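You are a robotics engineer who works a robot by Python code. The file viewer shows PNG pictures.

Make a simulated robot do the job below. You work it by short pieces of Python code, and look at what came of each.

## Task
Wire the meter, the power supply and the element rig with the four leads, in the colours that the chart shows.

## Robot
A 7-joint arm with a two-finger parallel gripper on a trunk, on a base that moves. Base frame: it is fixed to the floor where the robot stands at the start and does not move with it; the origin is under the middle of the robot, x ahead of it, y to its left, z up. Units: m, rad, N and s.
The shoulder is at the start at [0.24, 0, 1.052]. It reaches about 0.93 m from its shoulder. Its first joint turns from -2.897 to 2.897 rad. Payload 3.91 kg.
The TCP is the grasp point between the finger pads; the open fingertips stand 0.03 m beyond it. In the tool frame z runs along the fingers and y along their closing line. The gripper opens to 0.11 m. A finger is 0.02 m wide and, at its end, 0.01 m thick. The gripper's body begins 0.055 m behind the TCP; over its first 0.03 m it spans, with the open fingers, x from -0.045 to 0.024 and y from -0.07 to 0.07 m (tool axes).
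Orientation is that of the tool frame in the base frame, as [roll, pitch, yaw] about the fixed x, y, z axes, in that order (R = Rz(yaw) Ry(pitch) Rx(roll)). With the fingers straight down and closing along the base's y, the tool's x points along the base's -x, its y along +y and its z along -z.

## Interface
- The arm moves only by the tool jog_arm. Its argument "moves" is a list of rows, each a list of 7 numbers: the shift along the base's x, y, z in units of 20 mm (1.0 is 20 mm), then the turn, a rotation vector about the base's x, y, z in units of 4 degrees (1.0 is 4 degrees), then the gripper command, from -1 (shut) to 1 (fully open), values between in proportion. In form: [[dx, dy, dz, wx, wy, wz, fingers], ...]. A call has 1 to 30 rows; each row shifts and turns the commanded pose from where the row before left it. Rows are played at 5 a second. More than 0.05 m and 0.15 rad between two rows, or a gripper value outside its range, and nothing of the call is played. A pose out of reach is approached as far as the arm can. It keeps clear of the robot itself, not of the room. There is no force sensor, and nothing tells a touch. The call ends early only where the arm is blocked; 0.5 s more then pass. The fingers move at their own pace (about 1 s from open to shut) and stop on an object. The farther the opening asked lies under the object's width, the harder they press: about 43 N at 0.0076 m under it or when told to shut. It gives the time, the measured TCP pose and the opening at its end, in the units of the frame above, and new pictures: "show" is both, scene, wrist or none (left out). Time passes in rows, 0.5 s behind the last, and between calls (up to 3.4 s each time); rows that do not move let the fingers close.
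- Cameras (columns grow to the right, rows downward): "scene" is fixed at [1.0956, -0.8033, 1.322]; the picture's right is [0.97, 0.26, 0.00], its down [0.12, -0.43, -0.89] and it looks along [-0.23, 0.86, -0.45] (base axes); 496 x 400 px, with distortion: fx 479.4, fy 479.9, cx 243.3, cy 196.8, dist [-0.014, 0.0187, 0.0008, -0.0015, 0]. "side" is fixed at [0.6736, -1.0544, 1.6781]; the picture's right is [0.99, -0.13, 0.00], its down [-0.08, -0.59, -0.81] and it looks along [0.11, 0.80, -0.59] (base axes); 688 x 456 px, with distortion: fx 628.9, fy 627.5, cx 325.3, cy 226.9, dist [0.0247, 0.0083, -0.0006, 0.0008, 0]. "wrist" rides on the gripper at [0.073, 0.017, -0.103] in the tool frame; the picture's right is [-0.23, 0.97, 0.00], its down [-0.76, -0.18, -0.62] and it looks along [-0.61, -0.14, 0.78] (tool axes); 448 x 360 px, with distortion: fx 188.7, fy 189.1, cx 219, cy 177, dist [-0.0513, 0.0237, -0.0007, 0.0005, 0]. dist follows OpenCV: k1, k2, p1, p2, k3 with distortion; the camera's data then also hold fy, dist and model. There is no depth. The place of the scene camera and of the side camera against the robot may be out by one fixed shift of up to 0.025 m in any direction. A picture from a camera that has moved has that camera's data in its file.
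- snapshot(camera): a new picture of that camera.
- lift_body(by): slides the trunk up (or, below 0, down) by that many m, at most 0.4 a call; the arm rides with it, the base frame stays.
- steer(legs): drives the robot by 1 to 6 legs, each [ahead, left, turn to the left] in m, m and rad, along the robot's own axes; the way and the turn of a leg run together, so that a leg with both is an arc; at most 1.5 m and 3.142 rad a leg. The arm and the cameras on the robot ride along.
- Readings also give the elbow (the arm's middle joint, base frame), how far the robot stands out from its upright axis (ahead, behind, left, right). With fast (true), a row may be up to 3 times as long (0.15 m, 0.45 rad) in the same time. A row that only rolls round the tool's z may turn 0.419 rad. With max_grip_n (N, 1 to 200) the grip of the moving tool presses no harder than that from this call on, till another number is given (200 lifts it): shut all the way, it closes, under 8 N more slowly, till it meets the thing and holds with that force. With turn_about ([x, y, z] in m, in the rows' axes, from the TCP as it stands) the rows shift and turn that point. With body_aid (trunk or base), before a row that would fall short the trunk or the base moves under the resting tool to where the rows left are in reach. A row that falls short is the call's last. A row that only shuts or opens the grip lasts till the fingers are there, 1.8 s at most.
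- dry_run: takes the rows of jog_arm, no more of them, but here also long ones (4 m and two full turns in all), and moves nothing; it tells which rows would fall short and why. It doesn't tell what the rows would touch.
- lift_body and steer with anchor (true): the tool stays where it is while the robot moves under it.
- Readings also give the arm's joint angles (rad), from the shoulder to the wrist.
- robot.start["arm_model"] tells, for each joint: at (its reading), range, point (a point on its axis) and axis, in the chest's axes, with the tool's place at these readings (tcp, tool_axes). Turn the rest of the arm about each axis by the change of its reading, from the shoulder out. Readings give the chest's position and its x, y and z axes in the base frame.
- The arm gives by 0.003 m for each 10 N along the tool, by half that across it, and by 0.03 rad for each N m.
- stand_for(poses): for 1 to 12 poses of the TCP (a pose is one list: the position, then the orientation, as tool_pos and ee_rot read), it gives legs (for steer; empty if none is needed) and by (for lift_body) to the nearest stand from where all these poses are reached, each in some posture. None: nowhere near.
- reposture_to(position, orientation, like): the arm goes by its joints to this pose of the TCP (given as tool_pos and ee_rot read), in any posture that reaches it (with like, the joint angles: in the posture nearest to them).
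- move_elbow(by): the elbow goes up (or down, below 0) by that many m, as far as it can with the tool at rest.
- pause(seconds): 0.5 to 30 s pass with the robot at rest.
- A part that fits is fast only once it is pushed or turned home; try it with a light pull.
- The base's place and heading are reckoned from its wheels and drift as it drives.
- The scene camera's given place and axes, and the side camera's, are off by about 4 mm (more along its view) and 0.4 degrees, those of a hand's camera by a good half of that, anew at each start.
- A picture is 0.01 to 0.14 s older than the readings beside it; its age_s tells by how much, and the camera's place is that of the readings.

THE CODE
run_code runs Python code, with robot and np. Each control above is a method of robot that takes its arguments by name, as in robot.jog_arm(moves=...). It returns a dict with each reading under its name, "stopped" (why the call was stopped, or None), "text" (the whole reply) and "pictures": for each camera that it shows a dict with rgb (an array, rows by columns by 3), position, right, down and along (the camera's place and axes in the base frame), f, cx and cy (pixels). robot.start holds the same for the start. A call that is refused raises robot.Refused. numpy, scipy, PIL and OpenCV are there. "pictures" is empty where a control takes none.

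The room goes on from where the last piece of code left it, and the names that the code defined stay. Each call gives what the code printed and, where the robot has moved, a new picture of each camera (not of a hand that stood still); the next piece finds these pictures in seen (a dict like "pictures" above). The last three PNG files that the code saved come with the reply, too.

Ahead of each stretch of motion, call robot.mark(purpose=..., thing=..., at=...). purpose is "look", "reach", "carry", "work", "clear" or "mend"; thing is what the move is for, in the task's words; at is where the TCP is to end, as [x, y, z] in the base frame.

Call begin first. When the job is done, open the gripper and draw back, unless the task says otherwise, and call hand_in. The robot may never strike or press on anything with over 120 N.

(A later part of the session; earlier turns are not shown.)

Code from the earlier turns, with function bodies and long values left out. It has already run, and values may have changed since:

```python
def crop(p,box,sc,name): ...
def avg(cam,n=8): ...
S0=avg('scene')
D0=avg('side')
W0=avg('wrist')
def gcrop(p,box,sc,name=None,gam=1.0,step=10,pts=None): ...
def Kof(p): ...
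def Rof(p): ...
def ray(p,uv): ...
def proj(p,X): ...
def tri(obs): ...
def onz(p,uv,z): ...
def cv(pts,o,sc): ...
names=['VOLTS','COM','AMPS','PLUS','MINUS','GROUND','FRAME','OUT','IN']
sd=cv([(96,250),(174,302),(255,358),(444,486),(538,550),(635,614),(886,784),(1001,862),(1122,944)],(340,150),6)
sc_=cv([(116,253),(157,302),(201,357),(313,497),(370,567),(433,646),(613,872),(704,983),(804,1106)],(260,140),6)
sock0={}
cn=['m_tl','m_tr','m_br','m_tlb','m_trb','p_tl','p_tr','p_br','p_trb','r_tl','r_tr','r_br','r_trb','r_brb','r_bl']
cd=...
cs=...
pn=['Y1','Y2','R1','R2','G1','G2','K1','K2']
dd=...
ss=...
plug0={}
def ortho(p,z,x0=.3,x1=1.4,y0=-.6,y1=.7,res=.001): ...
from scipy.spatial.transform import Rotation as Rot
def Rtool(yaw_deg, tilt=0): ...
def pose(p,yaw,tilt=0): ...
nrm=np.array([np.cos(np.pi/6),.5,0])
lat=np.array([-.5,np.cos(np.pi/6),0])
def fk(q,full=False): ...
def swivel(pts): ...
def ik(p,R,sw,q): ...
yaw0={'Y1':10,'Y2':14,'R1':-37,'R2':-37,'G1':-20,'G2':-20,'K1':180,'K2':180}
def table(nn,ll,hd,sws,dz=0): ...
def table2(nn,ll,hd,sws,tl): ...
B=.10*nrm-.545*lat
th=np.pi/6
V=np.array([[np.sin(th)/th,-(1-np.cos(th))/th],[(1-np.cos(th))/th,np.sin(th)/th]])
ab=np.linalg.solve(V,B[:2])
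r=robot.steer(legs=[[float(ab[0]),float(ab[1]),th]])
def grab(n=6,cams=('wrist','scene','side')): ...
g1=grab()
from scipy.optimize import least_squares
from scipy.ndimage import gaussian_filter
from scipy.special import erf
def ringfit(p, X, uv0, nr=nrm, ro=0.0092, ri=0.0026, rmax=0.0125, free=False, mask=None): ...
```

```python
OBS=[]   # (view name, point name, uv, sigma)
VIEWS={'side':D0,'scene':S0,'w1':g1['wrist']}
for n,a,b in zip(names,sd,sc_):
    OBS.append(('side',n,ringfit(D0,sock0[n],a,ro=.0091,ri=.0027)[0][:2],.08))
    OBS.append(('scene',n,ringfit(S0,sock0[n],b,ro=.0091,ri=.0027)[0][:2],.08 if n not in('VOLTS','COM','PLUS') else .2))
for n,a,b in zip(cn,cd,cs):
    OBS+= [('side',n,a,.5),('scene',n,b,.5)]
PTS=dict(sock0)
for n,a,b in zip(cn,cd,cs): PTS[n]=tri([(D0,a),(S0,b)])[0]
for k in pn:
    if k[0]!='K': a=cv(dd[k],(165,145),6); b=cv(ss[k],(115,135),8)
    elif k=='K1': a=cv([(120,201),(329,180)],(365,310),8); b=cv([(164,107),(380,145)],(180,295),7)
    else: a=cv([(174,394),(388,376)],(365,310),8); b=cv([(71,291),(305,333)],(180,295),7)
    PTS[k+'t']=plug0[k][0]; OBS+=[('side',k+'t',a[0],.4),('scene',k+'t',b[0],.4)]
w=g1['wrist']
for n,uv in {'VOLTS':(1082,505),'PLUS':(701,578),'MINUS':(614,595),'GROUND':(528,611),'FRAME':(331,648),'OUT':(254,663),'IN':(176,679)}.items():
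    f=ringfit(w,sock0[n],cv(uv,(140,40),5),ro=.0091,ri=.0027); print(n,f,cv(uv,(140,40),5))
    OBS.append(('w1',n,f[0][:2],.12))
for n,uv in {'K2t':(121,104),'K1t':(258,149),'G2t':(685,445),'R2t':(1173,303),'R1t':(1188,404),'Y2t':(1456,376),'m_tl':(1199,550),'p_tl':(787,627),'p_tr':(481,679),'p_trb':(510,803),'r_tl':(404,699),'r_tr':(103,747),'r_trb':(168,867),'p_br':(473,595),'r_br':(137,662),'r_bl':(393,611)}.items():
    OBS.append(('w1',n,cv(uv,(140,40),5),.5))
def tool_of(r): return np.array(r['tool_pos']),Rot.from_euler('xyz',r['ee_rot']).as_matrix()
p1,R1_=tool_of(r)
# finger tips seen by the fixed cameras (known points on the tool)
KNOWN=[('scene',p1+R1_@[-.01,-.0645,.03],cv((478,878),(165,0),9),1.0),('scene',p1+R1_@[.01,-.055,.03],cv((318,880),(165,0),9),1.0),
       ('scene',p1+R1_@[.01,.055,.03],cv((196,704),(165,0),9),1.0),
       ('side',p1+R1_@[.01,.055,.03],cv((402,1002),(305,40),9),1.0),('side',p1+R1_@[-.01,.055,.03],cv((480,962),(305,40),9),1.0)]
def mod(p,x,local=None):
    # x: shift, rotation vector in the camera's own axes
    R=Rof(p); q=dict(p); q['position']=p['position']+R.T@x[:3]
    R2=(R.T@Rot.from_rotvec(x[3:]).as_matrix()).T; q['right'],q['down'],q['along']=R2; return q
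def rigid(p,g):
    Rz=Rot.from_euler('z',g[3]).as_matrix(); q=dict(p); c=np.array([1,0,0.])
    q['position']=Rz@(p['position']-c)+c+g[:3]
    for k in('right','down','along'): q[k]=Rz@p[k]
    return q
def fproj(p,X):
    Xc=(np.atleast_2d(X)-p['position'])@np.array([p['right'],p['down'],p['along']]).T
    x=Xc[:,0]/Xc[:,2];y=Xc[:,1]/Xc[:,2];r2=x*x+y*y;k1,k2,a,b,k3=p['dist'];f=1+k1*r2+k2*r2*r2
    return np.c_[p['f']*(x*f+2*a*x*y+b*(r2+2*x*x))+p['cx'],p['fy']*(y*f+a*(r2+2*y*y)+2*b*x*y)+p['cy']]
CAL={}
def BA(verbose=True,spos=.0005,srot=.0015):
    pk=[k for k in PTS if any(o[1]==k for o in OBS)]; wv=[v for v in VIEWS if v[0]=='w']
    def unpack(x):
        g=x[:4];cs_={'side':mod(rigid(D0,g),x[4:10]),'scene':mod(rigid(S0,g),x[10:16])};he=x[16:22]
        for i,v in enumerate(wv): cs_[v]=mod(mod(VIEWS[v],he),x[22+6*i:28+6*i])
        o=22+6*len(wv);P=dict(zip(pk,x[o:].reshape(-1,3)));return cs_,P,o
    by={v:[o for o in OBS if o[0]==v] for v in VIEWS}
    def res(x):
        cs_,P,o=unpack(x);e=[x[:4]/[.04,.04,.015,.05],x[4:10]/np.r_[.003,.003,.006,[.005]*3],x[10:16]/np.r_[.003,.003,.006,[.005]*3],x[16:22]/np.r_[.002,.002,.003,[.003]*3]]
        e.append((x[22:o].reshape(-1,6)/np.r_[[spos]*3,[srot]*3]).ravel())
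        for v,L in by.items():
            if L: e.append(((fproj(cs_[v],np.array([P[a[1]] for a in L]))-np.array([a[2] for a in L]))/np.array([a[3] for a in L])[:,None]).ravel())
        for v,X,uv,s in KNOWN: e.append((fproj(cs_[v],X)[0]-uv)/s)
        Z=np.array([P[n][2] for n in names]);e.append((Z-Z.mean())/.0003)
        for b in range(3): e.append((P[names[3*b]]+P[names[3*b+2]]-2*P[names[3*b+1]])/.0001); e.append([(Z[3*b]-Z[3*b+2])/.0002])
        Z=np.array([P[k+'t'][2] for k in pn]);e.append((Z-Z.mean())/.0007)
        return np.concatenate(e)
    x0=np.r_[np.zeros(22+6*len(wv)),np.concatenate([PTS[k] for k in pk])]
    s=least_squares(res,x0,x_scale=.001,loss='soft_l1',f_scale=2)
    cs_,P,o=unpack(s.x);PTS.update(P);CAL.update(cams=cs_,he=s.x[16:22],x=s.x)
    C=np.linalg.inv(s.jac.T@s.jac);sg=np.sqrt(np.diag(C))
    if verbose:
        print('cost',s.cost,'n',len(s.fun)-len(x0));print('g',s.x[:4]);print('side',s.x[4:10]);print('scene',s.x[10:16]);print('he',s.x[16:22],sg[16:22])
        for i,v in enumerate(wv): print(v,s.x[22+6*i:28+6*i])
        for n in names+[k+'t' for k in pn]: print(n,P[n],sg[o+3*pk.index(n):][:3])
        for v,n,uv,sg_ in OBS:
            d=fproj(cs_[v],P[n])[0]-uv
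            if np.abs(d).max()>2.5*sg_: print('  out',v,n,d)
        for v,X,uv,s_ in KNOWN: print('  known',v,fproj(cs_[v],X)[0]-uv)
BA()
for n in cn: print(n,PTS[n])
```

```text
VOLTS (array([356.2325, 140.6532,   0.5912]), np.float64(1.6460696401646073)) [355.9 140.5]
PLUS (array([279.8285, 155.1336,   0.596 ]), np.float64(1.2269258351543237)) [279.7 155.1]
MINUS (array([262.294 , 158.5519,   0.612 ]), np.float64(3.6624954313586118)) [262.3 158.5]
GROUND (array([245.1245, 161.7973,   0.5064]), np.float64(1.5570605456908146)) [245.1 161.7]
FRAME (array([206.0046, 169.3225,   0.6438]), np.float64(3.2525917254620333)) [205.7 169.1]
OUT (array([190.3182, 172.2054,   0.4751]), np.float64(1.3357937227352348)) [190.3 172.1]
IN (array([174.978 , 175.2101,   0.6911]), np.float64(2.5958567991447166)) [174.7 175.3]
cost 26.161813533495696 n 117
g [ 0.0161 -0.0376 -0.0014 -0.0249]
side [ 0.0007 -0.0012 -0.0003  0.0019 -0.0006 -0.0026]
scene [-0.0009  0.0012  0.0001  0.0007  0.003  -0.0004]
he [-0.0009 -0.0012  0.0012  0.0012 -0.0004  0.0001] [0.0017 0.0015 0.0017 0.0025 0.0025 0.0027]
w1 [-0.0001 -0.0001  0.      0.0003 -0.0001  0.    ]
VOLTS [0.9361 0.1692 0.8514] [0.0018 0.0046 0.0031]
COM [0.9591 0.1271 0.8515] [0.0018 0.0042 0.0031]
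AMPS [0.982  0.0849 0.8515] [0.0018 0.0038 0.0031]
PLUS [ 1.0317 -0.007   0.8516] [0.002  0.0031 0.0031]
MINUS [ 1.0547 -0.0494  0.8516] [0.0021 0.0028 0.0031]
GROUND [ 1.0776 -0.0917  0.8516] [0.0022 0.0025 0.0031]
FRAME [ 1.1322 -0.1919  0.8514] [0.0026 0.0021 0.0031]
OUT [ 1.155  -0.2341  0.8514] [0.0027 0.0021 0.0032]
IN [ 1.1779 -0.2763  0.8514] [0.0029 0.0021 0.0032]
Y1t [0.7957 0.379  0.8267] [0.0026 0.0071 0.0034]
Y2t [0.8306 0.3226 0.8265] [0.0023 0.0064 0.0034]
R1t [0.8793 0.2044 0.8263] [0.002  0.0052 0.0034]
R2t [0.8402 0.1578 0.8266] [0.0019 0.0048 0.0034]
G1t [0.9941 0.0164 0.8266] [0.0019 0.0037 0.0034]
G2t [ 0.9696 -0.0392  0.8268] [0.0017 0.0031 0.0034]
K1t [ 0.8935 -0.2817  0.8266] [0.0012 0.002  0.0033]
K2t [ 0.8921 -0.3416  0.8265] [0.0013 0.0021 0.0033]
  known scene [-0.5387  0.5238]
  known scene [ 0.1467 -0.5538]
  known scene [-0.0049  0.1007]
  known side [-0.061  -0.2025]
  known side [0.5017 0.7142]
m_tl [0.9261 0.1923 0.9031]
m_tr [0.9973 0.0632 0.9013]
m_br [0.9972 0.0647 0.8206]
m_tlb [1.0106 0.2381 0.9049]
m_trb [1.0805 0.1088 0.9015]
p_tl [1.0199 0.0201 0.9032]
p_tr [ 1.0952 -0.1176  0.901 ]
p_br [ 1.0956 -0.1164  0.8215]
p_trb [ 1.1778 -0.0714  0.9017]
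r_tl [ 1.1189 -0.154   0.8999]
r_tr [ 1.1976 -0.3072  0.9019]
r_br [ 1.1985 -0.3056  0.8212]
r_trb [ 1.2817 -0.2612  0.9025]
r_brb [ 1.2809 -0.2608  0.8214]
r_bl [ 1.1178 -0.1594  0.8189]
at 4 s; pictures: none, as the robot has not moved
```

```python
from scipy.spatial import ConvexHull
from scipy.special import ndtr
def cover(poly,U,V,sig):
    poly=np.asarray(poly);a=np.sum(poly[:,0]*np.roll(poly[:,1],-1)-poly[:,1]*np.roll(poly[:,0],-1))
    if a<0: poly=poly[::-1]
    d=np.full(U.shape,1e9)
    for i in range(len(poly)):
        p,q=poly[i],poly[(i+1)%len(poly)];e=q-p;L=np.hypot(*e)
        if L<1e-6: continue
        d=np.minimum(d,(e[0]*(V-p[1])-e[1]*(U-p[0]))/L)
    return np.clip(.5+d/sig,0,1)
DIM=dict(L=.027,W=.014,H=.014,Lp=.013,Ls=.009)
def Rplug(yaw,pitch=0,roll=0): return Rot.from_euler('ZYX',[yaw,pitch,roll]).as_matrix()
def plug_polys(cam,c,R,D):
    L,W,H=D['L'],D['W'],D['H'];out=[];cl=R.T@(cam['position']-c)
    def cyl(x0,x1,r0,r1):
        t=np.linspace(0,2*np.pi,10,endpoint=False)
        P=np.r_[np.c_[np.full(10,x0),r0*np.cos(t),r0*np.sin(t)],np.c_[np.full(10,x1),r1*np.cos(t),r1*np.sin(t)]]
        uv=fproj(cam,c+P@R.T);return uv[ConvexHull(uv).vertices]
    pin=cyl(L/2,L/2+D['Lp'],.002,.002);rel=cyl(-L/2,-L/2-D['Ls'],.003,.003);cord=cyl(-L/2-D['Ls']+.001,-L/2-D['Ls']-.012,.002,.002)
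    h=np.array([L,W,H])/2;faces=[]
    for a in range(3):
        s=np.sign(cl[a]);b,d=[i for i in range(3) if i!=a];P=np.zeros((4,3));P[:,a]=s*h[a];P[:,b]=np.array([-1,1,1,-1])*h[b];P[:,d]=np.array([-1,-1,1,1])*h[d]
        faces.append(fproj(cam,c+P@R.T) if abs(cl[a])>h[a] else None)
    return ([cord,rel]+faces+[pin]) if cl[0]>0 else ([pin]+faces+[rel,cord])
def prep(cam,c,R,D,pad=3,mask=None):
    ps=[p for p in plug_polys(cam,c,R,dict(D,Ls=D['Ls']-.008)) if p is not None];al=np.vstack(ps)
    lo=np.floor(al.min(0)-pad-2).astype(int);hi=np.ceil(al.max(0)+pad+2).astype(int)
    lo=np.maximum(lo,0);hi=np.minimum(hi,np.array(cam['rgb'].shape[1::-1])-1)
    ss=3;us=lo[0]+(np.arange((hi[0]-lo[0]+1)*ss)+.5)/ss-.5;vs=lo[1]+(np.arange((hi[1]-lo[1]+1)*ss)+.5)/ss-.5
    U,V=np.meshgrid(us,vs);Up,Vp=U[1::3,1::3],V[1::3,1::3]
    m=np.zeros(Up.shape,bool)
    for p in ps: m|=cover(p,Up,Vp,2*pad)>0
    if mask is not None: m&=mask(Up,Vp)
    I=cam['fl'][lo[1]:hi[1]+1,lo[0]:hi[0]+1][m]
    a=(Up[m]-Up[m].mean())/20;b=(Vp[m]-Vp[m].mean())/20
    return dict(U=U,V=V,m=m,I=I,B=np.c_[np.ones(len(a)),a,b,a*a,a*b,b*b])
def plug_res(cam,pr,c,R,D,sig=.55):
    U,V,m=pr['U'],pr['V'],pr['m'];ps=[p for p in plug_polys(cam,c,R,D) if p is not None]
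    rem=np.ones(U.shape);cols=[]
    for p in ps[::-1]:
        k=np.minimum(cover(p,U,V,.4),rem);rem=rem-k;cols.append(gaussian_filter(k,sig*3)[1::3,1::3][m])
    bg=gaussian_filter(rem,sig*3)[1::3,1::3][m]
    M=np.c_[np.array(cols).T,bg[:,None]*pr['B']]
    E=M@np.linalg.solve(M.T@M+1e-4*np.eye(M.shape[1]),M.T@pr['I'])-pr['I']
    g=E.mean(1,keepdims=True);return (g*.5+(E-g)).ravel()/10
def lsq(f,x0,step,**k):
    x0=np.array(x0,float);step=np.array(step,float)
    def J(y):
        return np.array([(f(x0+(y+e)*step)-f(x0+(y-e)*step))/1.0 for e in np.eye(len(y))*.5]).T
    s=least_squares(lambda y:f(x0+y*step),np.zeros(len(x0)),jac=J,loss='soft_l1',xtol=1e-3,ftol=1e-4,max_nfev=25,x_scale=10.,**k)
    return x0+s.x*step,s
def fitplug(cams,c,yaw,z=None,dims=False,masks={}):
    D=dict(DIM);c=np.array(c,float)
    if z is not None: c[2]=z
    for rep in range(2):
        prs=[prep(cm,c,Rplug(yaw),D,mask=masks.get(i)) for i,cm in enumerate(cams)]
        def up(x):
            return np.array([x[0],x[1],x[3] if z is None else z]),x[2],(dict(D,L=x[4],W=x[5],H=x[6],Lp=x[7],Ls=x[8]) if dims else D)
        def f(x):
            cc,yw,DD=up(x);return np.concatenate([plug_res(cm,pr,cc,Rplug(yw),DD) for cm,pr in zip(cams,prs)]+[[(x[3]-c[2])*10]])
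        x0=[c[0],c[1],yaw,c[2]]+([D[k] for k in('L','W','H','Lp','Ls')] if dims else []);x,s=lsq(f,x0,[2e-4,2e-4,.01,2e-4]+[2e-4]*(5*dims))
        c,yaw,D=up(x)
    return c,yaw,D,np.sqrt(np.mean(s.fun**2))
PL={}
C=CAL['cams']
for k in pn:
    yw=np.radians(yaw0[k]-1.4);c=PTS[k+'t']-Rplug(yw)[:,0]*.0265
    cams=[C['side'],C['scene']]+([C['w1']] if k in('G2','K1','K2','R1','R2') else [])
    c,yw,D,e=fitplug(cams,c,yw,dims=True);PL[k]=(c,yw);print(k,c,round(np.degrees(yw),1),{a:round(b*1e3,1) for a,b in D.items()},round(e,2))
```

```text
Y1 [0.7686 0.3769 0.8258] 5.0 {'L': np.float64(27.0), 'W': np.float64(14.4), 'H': np.float64(10.9), 'Lp': np.float64(11.0), 'Ls': np.float64(8.7)} 0.99
Y2 [0.8041 0.3175 0.8256] 11.9 {'L': np.float64(27.7), 'W': np.float64(14.5), 'H': np.float64(11.5), 'Lp': np.float64(11.9), 'Ls': np.float64(8.6)} 0.84
R1 [0.8598 0.2208 0.8264] -38.2 {'L': np.float64(27.2), 'W': np.float64(12.7), 'H': np.float64(12.0), 'Lp': np.float64(2.1), 'Ls': np.float64(9.1)} 0.7
R2 [0.8204 0.1747 0.8259] -38.1 {'L': np.float64(27.6), 'W': np.float64(11.6), 'H': np.float64(12.3), 'Lp': np.float64(11.9), 'Ls': np.float64(8.3)} 0.65
G1 [0.9683 0.027  0.8262] -21.1 {'L': np.float64(26.6), 'W': np.float64(12.1), 'H': np.float64(11.4), 'Lp': np.float64(7.4), 'Ls': np.float64(7.5)} 0.59
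G2 [ 0.9441 -0.0276  0.8257] -21.2 {'L': np.float64(27.3), 'W': np.float64(12.1), 'H': np.float64(12.1), 'Lp': np.float64(13.0), 'Ls': np.float64(7.5)} 0.64
K1 [ 0.9209 -0.2823  0.8258] 178.2 {'L': np.float64(27.0), 'W': np.float64(10.2), 'H': np.float64(11.6), 'Lp': np.float64(12.6), 'Ls': np.float64(7.4)} 0.74
K2 [ 0.9199 -0.3424  0.8258] 178.0 {'L': np.float64(27.4), 'W': np.float64(10.4), 'H': np.float64(11.8), 'Lp': np.float64(12.8), 'Ls': np.float64(7.0)} 0.82
at 4 s; pictures: none, as the robot has not moved
```

```python
DIM.update(L=.027,W=.012,H=.012,Lp=.013,Ls=.008)
from scipy.spatial.transform import Slerp
from scipy.interpolate import PchipInterpolator
CMD=dict(p=p1.copy(),yaw=np.degrees(-2.645+np.pi),tilt=0.,w=.11)
LAST={'r':r}
def gcmd(w): return float(np.clip(2*w/.11-1,-1,1))
def rows_for(wps,v=.03,om=7.,tail=0):
    # wps: list of (p,yaw,tilt,w); a smooth path through them, eased at both ends
    K=np.array([np.r_[CMD['p'],CMD['yaw'],CMD['tilt'],CMD['w']]]+[np.r_[p,y,t,w] for p,y,t,w in wps])
    d=np.array([max(np.linalg.norm(b[:3]-a[:3])/v,np.hypot(b[3]-a[3],b[4]-a[4])/om,.3) for a,b in zip(K[:-1],K[1:])])
    s=np.r_[0,np.cumsum(d)];f=PchipInterpolator(s,K) if len(K)>2 else (lambda t:K[0]+np.outer(t/s[-1],K[1]-K[0]))
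    n=int(np.ceil(s[-1]))+(2 if s[-1]>1.5 else 0)
    while True:
        wv=np.ones(n)
        if n>=4: wv[0]=.55;wv[-1]=.35;wv[-2]=.75
        Q=np.vstack([K[0],f(np.cumsum(wv)/wv.sum()*s[-1])]);rows=[]
        for a,b in zip(Q[:-1],Q[1:]):
            rv=Rot.from_matrix(Rtool(b[3],b[4])@Rtool(a[3],a[4]).T).as_rotvec()
            rows.append([float(x) for x in np.r_[(b[:3]-a[:3])/.02,np.degrees(rv)/4]]+[gcmd(b[5])])
        A=np.array(rows)
        if np.linalg.norm(A[:,:3],axis=1).max()*.02<.048 and np.radians(np.linalg.norm(A[:,3:6],axis=1).max()*4)<.147: break
        n+=1
    rows+=[[0.]*6+[rows[-1][6]]]*tail
    return rows,K[-1]
def report(r):
    p,R=tool_of(r);dR=np.degrees(Rot.from_matrix(R@Rtool(CMD['yaw'],CMD['tilt']).T).as_rotvec())
    print('t',r['time'],'stopped',r['stopped'],'tcp',p,'err mm',((p-CMD['p'])*1e3).round(1),'deg',dR.round(2),'grip',r['grip_width'],'q',r['joint angles'],'elbow',r['elbow'],'chest',r['chest position'])
def play(rows,K,**kw):
    for i in range(0,len(rows),30):
        r=robot.jog_arm(moves=rows[i:i+30],**kw);LAST['r']=r
        if r['stopped']: print(r['text']);break
    CMD.update(p=K[:3].copy(),yaw=K[3],tilt=K[4],w=K[5]);report(r);return r
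def go(wps,v=.03,om=7.,tail=0,dry=False,**kw):
    rows,K=rows_for(wps,v,om,tail)
    if dry: print(len(rows),robot.dry_run(moves=rows[:30])['text']);return
    return play(rows,K,**kw)
def mark(purpose,thing,at): robot.mark(purpose=purpose,thing=thing,at=[float(x) for x in at])
def tcp_for(c,yaw,tilt,back=.0015,c0=.0015):
    # TCP that puts the fingertips c0 over the bench, astride the plug centred at c
    R=Rtool(yaw,tilt);u=Rplug(np.radians(yaw))[:,0];t=np.radians(tilt)
    tip=c-u*back+[0,0,-.006+c0+.01*np.sin(t)]+u*np.tan(t)*(.006-c0-.01*np.sin(t))
    return tip-R[:,2]*.03
c,yw=PL['G2'];yw=np.degrees(yw);T=tcp_for(c,yw,12);print(T)
H=T-Rtool(yw,12)[:,2]*.125
go([(H,yw,12,.06)],dry=True)
mark('reach','green lead',T)
r=go([(H,yw,12,.06)],tail=1)
g2=grab()
gcrop(g2['wrist'],(40,20,448,230),4,'a.png',gam=.7,pts=fproj(mod(g2['wrist'],CAL['he']),np.array([PTS[n] for n in names+['G1t','G2t','R1t','R2t']])))
```

```text
[ 0.9374 -0.025   0.8526]
13 every row is in reach
t 8.4 stopped None tcp [ 0.9131 -0.0158  0.9745] err mm [-0.1 -0.2 -0.4] deg [-0.    0.09 -0.04] grip 0.0599 q [0.731, 1.911, -1.447, 1.998, -1.386, 1.651, -0.997] elbow [0.9154, -0.3583, 1.1756] chest [0.4904, -0.3626, 1.0511]
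at 8 s; pictures: scene, wrist, side, a.png
```

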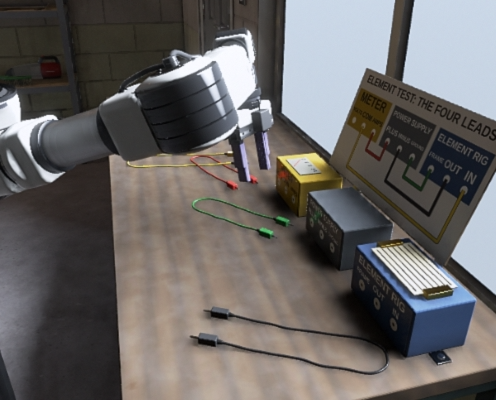

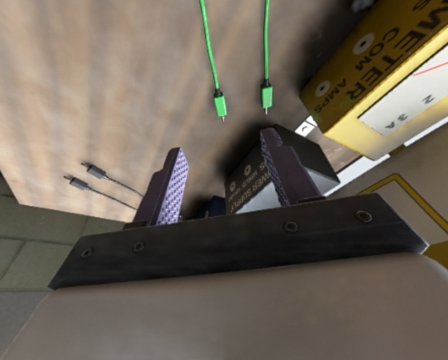

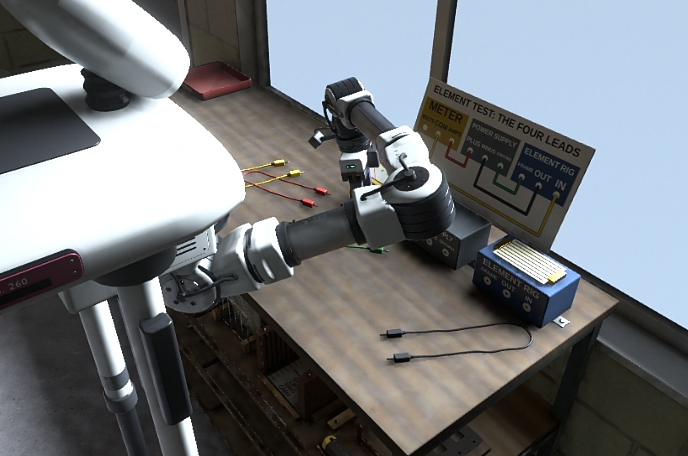

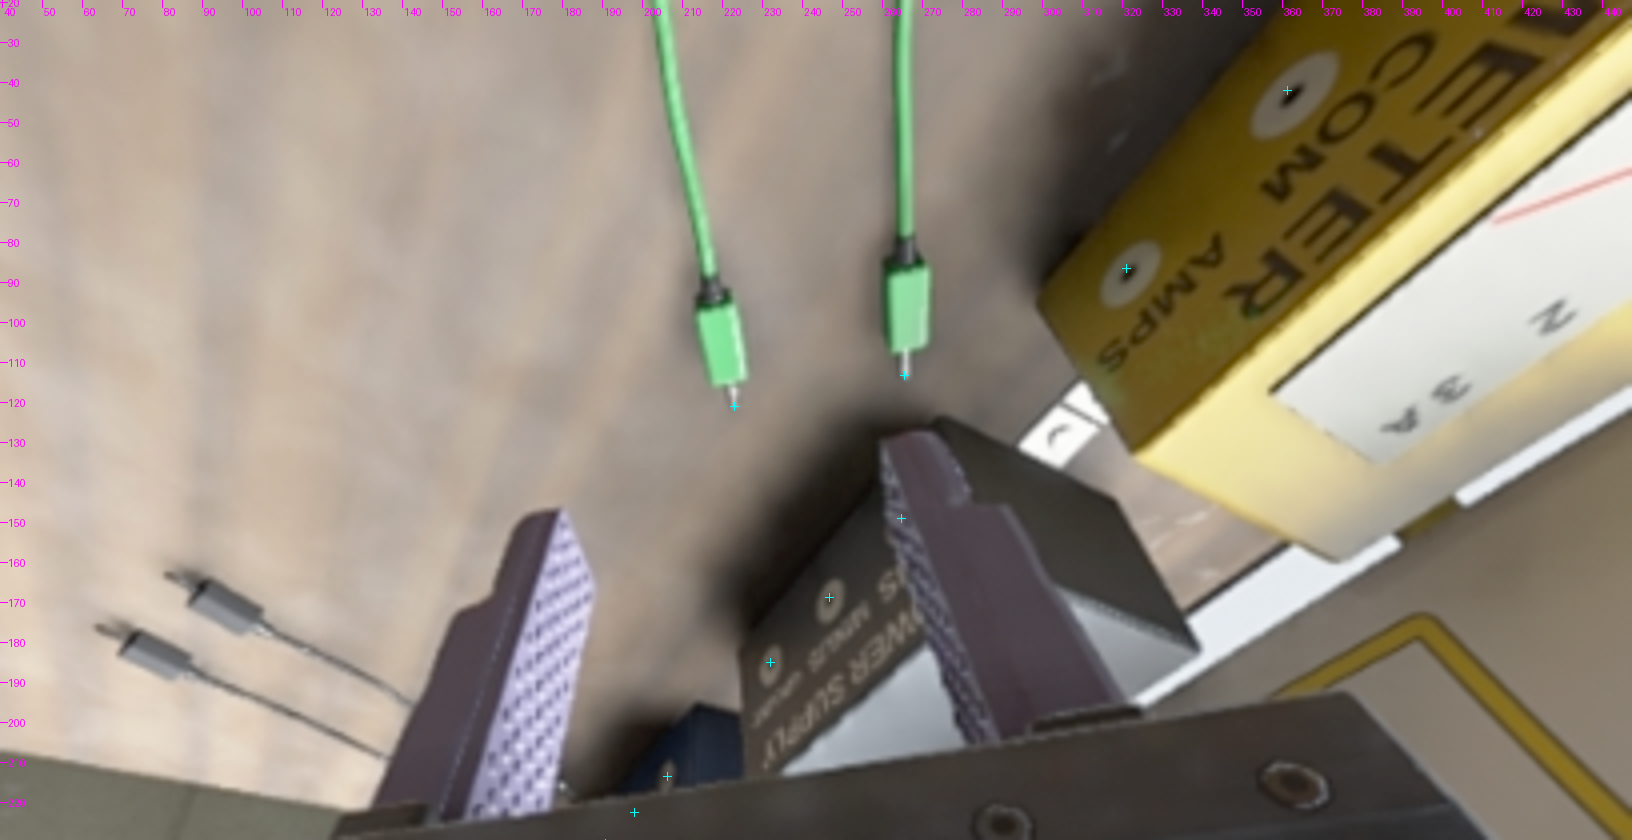

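```python
def obs_plug(cam,c,yaw,mask=None,R=None):
    c=np.array(c);a,b=cam['right'],cam['down'];R=Rplug(yaw) if R is None else R
    for rep in range(2):
        pr=prep(cam,c,R,DIM,mask=mask);x,s=lsq(lambda x:plug_res(cam,pr,c+a*x[0]+b*x[1],R,DIM),[0,0],[2e-4,2e-4]);c=c+a*x[0]+b*x[1]
    return fproj(cam,c)[0]
def addview(name,w,socks=(),plugs=(),hand={}):
    VIEWS[name]=w;cam=mod(w,CAL['he'])
    for n in socks:
        uv=fproj(cam,PTS[n])[0];f=ringfit(cam,PTS[n],uv,nr=NR,ro=.0091,ri=.0027);print(n,f[0][:2]-uv,f[0][2],f[1]);OBS.append((name,n,f[0][:2],.15))
    for k in plugs:
        uv=obs_plug(cam,PTS[k+'c'],PL[k][1]);print(k,uv-fproj(cam,PTS[k+'c'])[0]);OBS.append((name,k+'c',uv,.25))
    for n,uv in hand.items(): OBS.append((name,n,np.array(uv),.5))
d=PTS['VOLTS']-PTS['IN'];LT=d/np.linalg.norm(d);LT[2]=0;NR=np.array([LT[1],-LT[0],0])
for k in pn:
    PTS[k+'c']=PL[k][0].copy()
    for v in ['side','scene']+(['w1'] if k in('G2','K1','K2','R1','R2') else []):
        OBS.append((v,k+'c',obs_plug(C[v],*PL[k]),.2))
addview('w2',g2['wrist'],['COM','AMPS','MINUS','GROUND'],['G1','G2','K1','K2'],{'m_tr':cv((1135,455),(40,20),4),'m_br':cv((1036,299),(40,20),4),'p_trb':None} if 0 else {'m_tr':cv((1135,455),(40,20),4),'m_br':cv((1036,299),(40,20),4)})
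BA()
for k in pn: print(k,PTS[k+'c'])
def toolpts(w,P,he=None):
    # project points given in the tool frame, by the tool pose that the picture itself implies
    p,R=tool_from_cam(w);return fproj(mod(w,CAL['he'] if he is None else he),p+np.array(P)@R.T)
# mount as the readings give it
def mount(w,r):
    p,R=tool_of(r);return R.T@(w['position']-p),R.T@Rof(w).T
Ms=[mount(W0,robot.start),mount(g1['wrist'],{'tool_pos':p1,'ee_rot':[3.141,0,-2.645]}),mount(g2['wrist'],LAST['r'])]
for m in Ms: print(m[0],m[1].T.ravel())
gcrop(g2['wrist'],(150,110,330,220),8,'a.png',gam=.7)
gcrop(g2['scene'],(215,110,290,195),10,'b.png',gam=.7)
```

```text
COM [1.448  1.3667] 0.713530821700351 2.866262089736314
AMPS [0.7036 1.4529] 0.6764029491581849 2.7135083736805337
MINUS [0.218  0.8559] 0.6102677685016189 2.3499291471459522
GROUND [0.1242 0.8238] 0.6069952882541559 2.807403939065277
G1 [0.7253 0.9844]
G2 [0.2204 1.3027]
K1 [-0.2955  0.255 ]
K2 [-0.4491  0.2809]
cost 31.85219110287617 n 155
g [ 0.0161 -0.0343 -0.0021 -0.0262]
side [ 0.0014 -0.0015  0.001   0.0012  0.     -0.0028]
scene [-0.0017  0.0014 -0.0004  0.0007  0.0035 -0.0022]
he [-0.0014 -0.0022  0.0026 -0.0012  0.0005  0.0002] [0.0012 0.0013 0.001  0.0021 0.0022 0.0023]
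w1 [ 0.      0.     -0.0001 -0.     -0.0001  0.001 ]
w2 [-0.0001 -0.0001  0.0002 -0.0003  0.0002 -0.0009]
VOLTS [0.9369 0.168  0.8529] [0.0013 0.0017 0.0015]
COM [0.9597 0.1258 0.8529] [0.0012 0.0015 0.0015]
AMPS [0.9825 0.0837 0.853 ] [0.0011 0.0014 0.0015]
PLUS [ 1.0319 -0.0076  0.853 ] [0.0009 0.0012 0.0015]
MINUS [ 1.0547 -0.0498  0.853 ] [0.0009 0.0011 0.0015]
GROUND [ 1.0775 -0.0919  0.853 ] [0.0009 0.0011 0.0015]
FRAME [ 1.1317 -0.1917  0.8528] [0.0009 0.001  0.0015]
OUT [ 1.1545 -0.2337  0.8528] [0.001  0.0011 0.0015]
IN [ 1.1772 -0.2758  0.8529] [0.0011 0.0011 0.0015]
Y1t [0.7974 0.377  0.828 ] [0.0021 0.0034 0.0017]
Y2t [0.832  0.321  0.8278] [0.0019 0.0028 0.0017]
R1t [0.8804 0.2032 0.8277] [0.0016 0.0024 0.0016]
R2t [0.8414 0.1567 0.8279] [0.0015 0.0022 0.0016]
G1t [0.9945 0.016  0.8279] [0.0012 0.0021 0.0017]
G2t [ 0.97   -0.0395  0.8282] [0.0011 0.0017 0.0016]
K1t [ 0.8939 -0.2809  0.8279] [0.001  0.0013 0.0016]
K2t [ 0.8925 -0.3405  0.8278] [0.001  0.0013 0.0015]
  known scene [-0.4639  0.5431]
  known scene [ 0.1325 -0.5641]
  known scene [-0.1574 -0.0178]
  known side [-0.2625  0.1366]
  known side [0.329  1.0274]
Y1 [0.7702 0.3744 0.8268]
Y2 [0.8051 0.3149 0.827 ]
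R1 [0.8608 0.2193 0.8277]
R2 [0.8216 0.1737 0.8274]
G1 [0.9689 0.0264 0.8276]
G2 [ 0.9448 -0.0284  0.8275]
K1 [ 0.9213 -0.2811  0.8271]
K2 [ 0.9201 -0.341   0.827 ]
[ 0.0737  0.0195 -0.1033] [-0.2257  0.9742  0.0019 -0.7617 -0.1752 -0.6238 -0.6074 -0.1423  0.7816]
[ 0.072   0.0186 -0.1023] [-0.2276  0.9738  0.0015 -0.7609 -0.1769 -0.6243 -0.6077 -0.1432  0.7811]
[ 0.0736  0.0179 -0.105 ] [-0.2266  0.974   0.0005 -0.7622 -0.177  -0.6227 -0.6064 -0.1415  0.7825]
at 8 s; pictures: a.png, b.png
```

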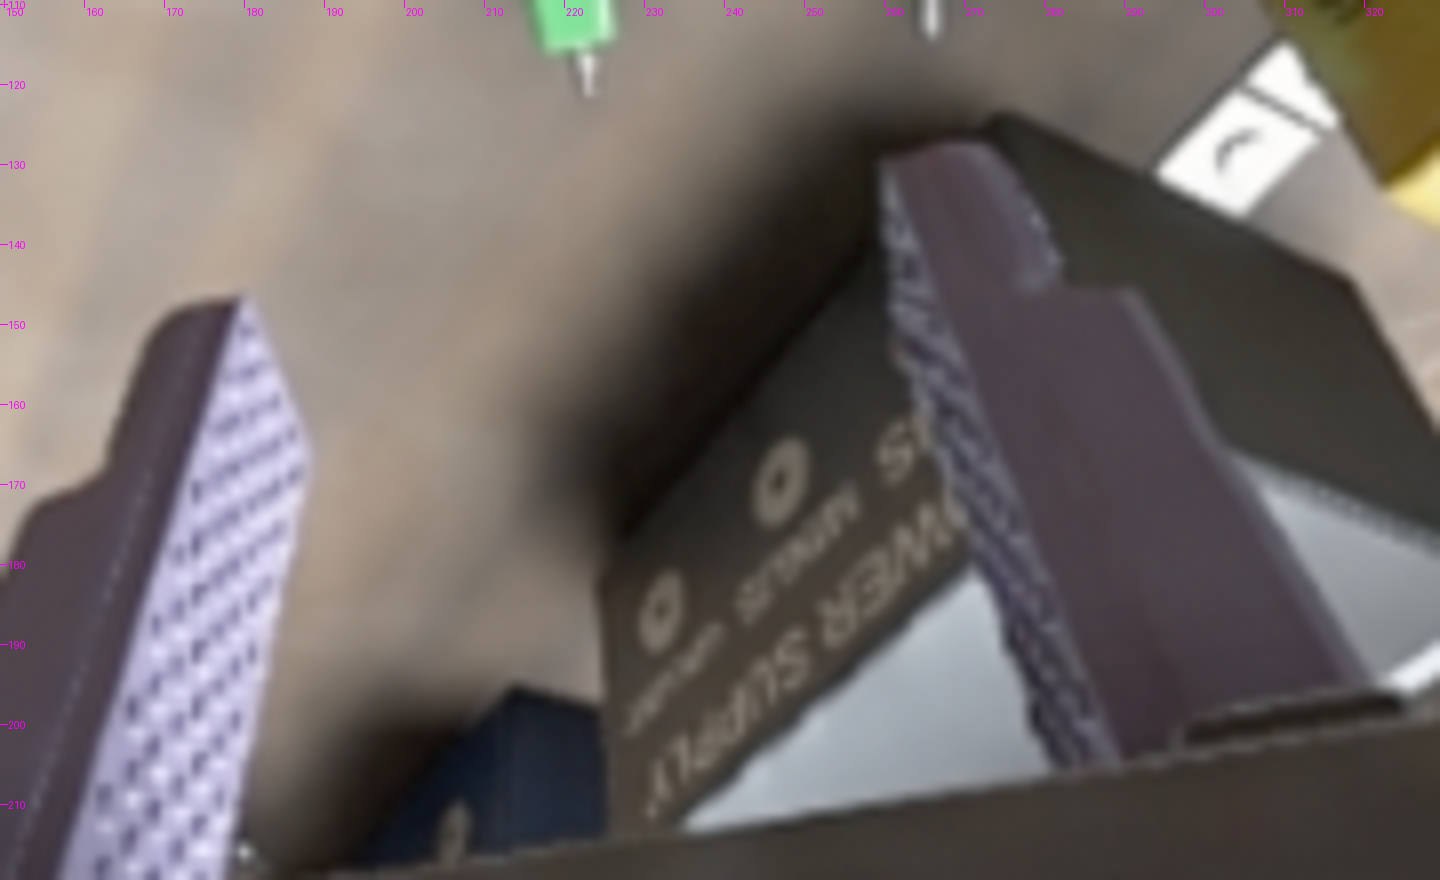

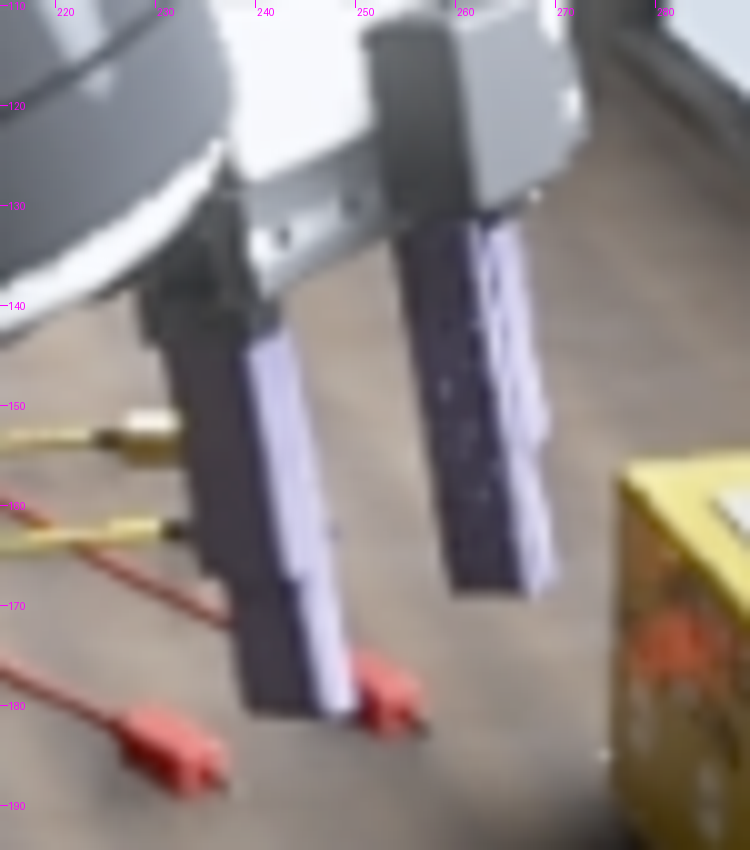

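```python
Rm=Rot.from_matrix([m[1] for m in Ms]).mean().as_matrix()
NOM=dict(W0);NOM.update(position=np.array([.073,.0173,-.103]),right=Rm[:,0],down=Rm[:,1],along=Rm[:,2])
def tool_from_cam(w):
    R=Rof(w).T@Rm.T;return w['position']-R@NOM['position'],R
FING=[([.01,-.03,.03],cv((246,292),(150,110),8)),([-.01,-.03,.03],cv((313,445),(150,110),8)),([.01,.03,.03],cv((880,160),(150,110),8)),
([.01,-.055,.03],cv((55,567),(140,40),5)),([-.01,-.055,.03],cv((103,662),(140,40),5)),([.01,.055,.03],cv((779,418),(140,40),5)),([-.01,.055,.03],cv((779,535),(140,40),5))]
FP=np.array([f[0] for f in FING]);FU=np.array([f[1] for f in FING])
print(fproj(NOM,FP)-FU);print(fproj(mod(NOM,CAL['he']),FP)-FU)
print(tool_from_cam(g2['wrist'])[0],CMD['p'],tool_from_cam(g1['wrist'])[0],p1,tool_from_cam(W0)[0])
p2,R2_=tool_from_cam(g2['wrist'])
for P,uv in [([.01,-.04,.03],(246,712)),([-.01,-.03,.03],(357,716)),([.01,.03,.03],(450,594)),([-.01,.03,.03],(527,598))]:
    print(fproj(CAL['cams']['scene'],p2+R2_@P)-cv(uv,(215,110),10))
```

```text
[[-1.1449 -2.6794]
 [-1.2912 -1.476 ]
 [-4.611  -2.3846]
 [-0.2062 -3.2531]
 [ 0.2664 -2.8896]
 [-6.4147 -3.0631]
 [-6.263  -2.7538]]
[[-0.1593 -0.7452]
 [-0.232   0.6475]
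 [-2.0803 -0.638 ]
 [ 0.2267 -1.2572]
 [ 0.8486 -0.73  ]
 [-3.1751 -1.4086]
 [-3.3038 -0.8199]]
[ 0.9124 -0.0147  0.9762] [ 0.9132 -0.0156  0.9749] [ 0.8827 -0.2197  1.1919] [ 0.8823 -0.2213  1.1925] [ 0.5506 -0.0623  1.1923]
[[-0.4683  0.8698]]
[[ 0.1395 -0.8631]]
[[-0.5326  0.5214]]
[[0.2301 0.4583]]
at 8 s; pictures: none, as the robot has not moved
```

```python
FIXF=[('scene','w1',[-.01,-.0645,.03],cv((478,878),(165,0),9),1.0),('scene','w1',[.01,-.055,.03],cv((318,880),(165,0),9),.7),('scene','w1',[.01,.055,.03],cv((196,704),(165,0),9),.7),
('side','w1',[.01,.055,.03],cv((402,1002),(305,40),9),1.0),('side','w1',[-.01,.055,.03],cv((480,962),(305,40),9),1.0),
('scene','w2',[.01,-.04,.03],cv((246,712),(215,110),10),1.),('scene','w2',[-.01,-.03,.03],cv((357,716),(215,110),10),.6),('scene','w2',[.01,.03,.03],cv((450,594),(215,110),10),.6),('scene','w2',[-.01,.03,.03],cv((527,598),(215,110),10),.6)]
def BA(verbose=True,spos=.0008,srot=.0012):
    pk=[k for k in PTS if any(o[1]==k for o in OBS)]; wv=[v for v in VIEWS if v[0]=='w'];N0=25
    def unpack(x):
        g=x[:4];cs_={'side':mod(rigid(D0,g),x[4:10]),'scene':mod(rigid(S0,g),x[10:16])};he=x[16:22];tl={}
        for i,v in enumerate(wv):
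            m=mod(VIEWS[v],x[N0+6*i:N0+6+6*i]);cs_[v]=mod(m,he);tl[v]=m
        o=N0+6*len(wv);P=dict(zip(pk,x[o:].reshape(-1,3)));return cs_,P,o,tl
    by={v:[o for o in OBS if o[0]==v] for v in VIEWS}
    def fg(P,f): P=np.atleast_2d(P);return P+np.c_[np.sign(P[:,0])*f[0],np.sign(P[:,1])*f[1],np.full(len(P),f[2])]
    def res(x):
        cs_,P,o,tl=unpack(x);e=[x[:4]/[.04,.04,.015,.05],x[4:10]/np.r_[.003,.003,.006,[.005]*3],x[10:16]/np.r_[.003,.003,.006,[.005]*3],x[16:22]/np.r_[.002,.002,.004,[.003]*3],x[22:25]/.0008]
        e.append((x[N0:o].reshape(-1,6)/np.r_[[spos]*3,[srot]*3]).ravel())
        for v,L in by.items():
            if L: e.append(((fproj(cs_[v],np.array([P[a[1]] for a in L]))-np.array([a[2] for a in L]))/np.array([a[3] for a in L])[:,None]).ravel())
        for v,wn,X,uv,s in FIXF:
            p,R=tool_from_cam(tl[wn]);e.append((fproj(cs_[v],p+fg(X,x[22:25])@R.T)[0]-uv)/s)
        e.append(((fproj(mod(NOM,x[16:22]),fg(FP,x[22:25]))-FU)/.5).ravel())
        Z=np.array([P[n][2] for n in names]);e.append((Z-Z.mean())/.0003)
        for b in range(3): e.append((P[names[3*b]]+P[names[3*b+2]]-2*P[names[3*b+1]])/.0001); e.append([(Z[3*b]-Z[3*b+2])/.0002])
        Z=np.array([P[k+'t'][2] for k in pn]+[P[k+'c'][2] for k in pn]);e.append((Z-Z.mean())/.0005)
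        return np.concatenate(e)
    x0=np.r_[CAL['x'][:22],np.zeros(3+6*len(wv)),np.concatenate([PTS[k] for k in pk])]
    s=least_squares(res,x0,x_scale=.001,loss='soft_l1',f_scale=2)
    cs_,P,o,tl=unpack(s.x);PTS.update(P);CAL.update(cams=cs_,he=s.x[16:22],x=s.x,tools={v:tool_from_cam(tl[v]) for v in wv})
    sg=np.sqrt(np.diag(np.linalg.inv(s.jac.T@s.jac)))
    if verbose:
        print('cost',s.cost,'n',len(s.fun)-len(x0));print('he',s.x[16:22],sg[16:22],'finger',s.x[22:25],sg[22:25])
        for i,v in enumerate(wv): print(v,s.x[N0+6*i:N0+6+6*i],CAL['tools'][v][0])
        for n in names+[k+'c' for k in pn]: print(n,P[n],sg[o+3*pk.index(n):][:3])
        for v,n,uv,sg_ in OBS:
            d=fproj(cs_[v],P[n])[0]-uv
            if np.abs(d).max()>2.5*sg_: print('  out',v,n,d)
        print((fproj(mod(NOM,s.x[16:22]),fg(FP,s.x[22:25]))-FU).round(2).tolist())
BA()
print(mod(NOM,CAL['he'])['position'])
```

```text
cost 42.79646257166979 n 185
he [-0.0024 -0.0028  0.0037 -0.0021  0.0015 -0.002 ] [0.0003 0.0006 0.001  0.0018 0.0019 0.0019] finger [-0.0003  0.0007 -0.0003] [0.0002 0.0003 0.0008]
w1 [ 0.0003 -0.0001  0.0001  0.0001  0.0002  0.0008] [ 0.8826 -0.2194  1.1918]
w2 [-0.0001  0.0002  0.0001 -0.0005  0.0002 -0.0006] [ 0.9125 -0.015   0.9764]
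VOLTS [0.9361 0.1662 0.8529] [0.001  0.0014 0.0013]
COM [0.959  0.1243 0.8529] [0.0009 0.0012 0.0013]
AMPS [0.9818 0.0824 0.853 ] [0.0009 0.0011 0.0013]
PLUS [ 1.0313 -0.0085  0.853 ] [0.0009 0.0009 0.0013]
MINUS [ 1.0542 -0.0504  0.853 ] [0.0009 0.0008 0.0013]
GROUND [ 1.0771 -0.0924  0.853 ] [0.001  0.0008 0.0013]
FRAME [ 1.1315 -0.1917  0.8529] [0.0011 0.0009 0.0014]
OUT [ 1.1544 -0.2336  0.8529] [0.0012 0.001  0.0014]
IN [ 1.1772 -0.2754  0.8529] [0.0013 0.0011 0.0014]
Y1c [0.7694 0.37   0.8276] [0.0015 0.0025 0.0014]
Y2c [0.8043 0.3113 0.8276] [0.0014 0.0023 0.0014]
R1c [0.8601 0.2171 0.8278] [0.0011 0.0017 0.0014]
R2c [0.8211 0.1714 0.8277] [0.0011 0.0016 0.0014]
G1c [0.9684 0.0253 0.8277] [0.0009 0.0009 0.0014]
G2c [ 0.9445 -0.0294  0.8277] [0.0008 0.0008 0.0014]
K1c [ 0.9216 -0.2814  0.8275] [0.0009 0.001  0.0014]
K2c [ 0.9206 -0.3411  0.8275] [0.0009 0.0011 0.0014]
[[-0.05, 0.31], [-0.36, 1.17], [0.47, 0.19], [0.11, -0.27], [0.46, -0.25], [-0.28, -0.52], [-0.71, -0.51]]
[ 0.0735  0.0149 -0.0984]
at 8 s; pictures: none, as the robot has not moved
```

```python
c,yw,_,e=fitplug([CAL['cams']['w2'],CAL['cams']['w1'],CAL['cams']['scene'],CAL['cams']['side']],PTS['G2c'],PL['G2'][1]);print(c,np.degrees(yw),e)
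yw=np.degrees(yw);T=tcp_for(c,yw,12);H=T-Rtool(yw,12)[:,2]*.025
r=go([(H,yw,12,.034)],v=.025,tail=1)
g3=grab()
print(tool_from_cam(g3['wrist'])[0]-CMD['p'])
def plugwire(c,R):
    h=np.array([DIM['L'],DIM['W'],DIM['H']])/2
    return c+np.array([[a*h[0],b*h[1],h[2]] for a in(-1,1) for b in(-1,1)]+[[h[0]+DIM['Lp'],0,0]])@R.T
gcrop(g3['wrist'],(120,60,400,220),5,'a.png',gam=.8,pts=fproj(mod(g3['wrist'],CAL['he']),np.vstack([plugwire(c,Rplug(np.radians(yw))),[PTS[n] for n in names]])))
gcrop(g3['scene'],(220,170,320,260),10,'b.png',gam=.7)
```

```text
[ 0.9446 -0.0294  0.8275] -23.01819701169313 0.7205668159714699
t 10.6 stopped None tcp [ 0.9337 -0.0246  0.8788] err mm [ 0.5 -0.1 -0.1] deg [-0.03  0.16 -0.12] grip 0.034 q [0.738, 1.798, -1.641, 2.025, -1.566, 1.531, -0.958] elbow [0.9284, -0.3653, 1.1294] chest [0.4904, -0.3625, 1.0511]
[-0.0002  0.0005 -0.0016]
at 11 s; pictures: scene, wrist, side, a.png, b.png
```

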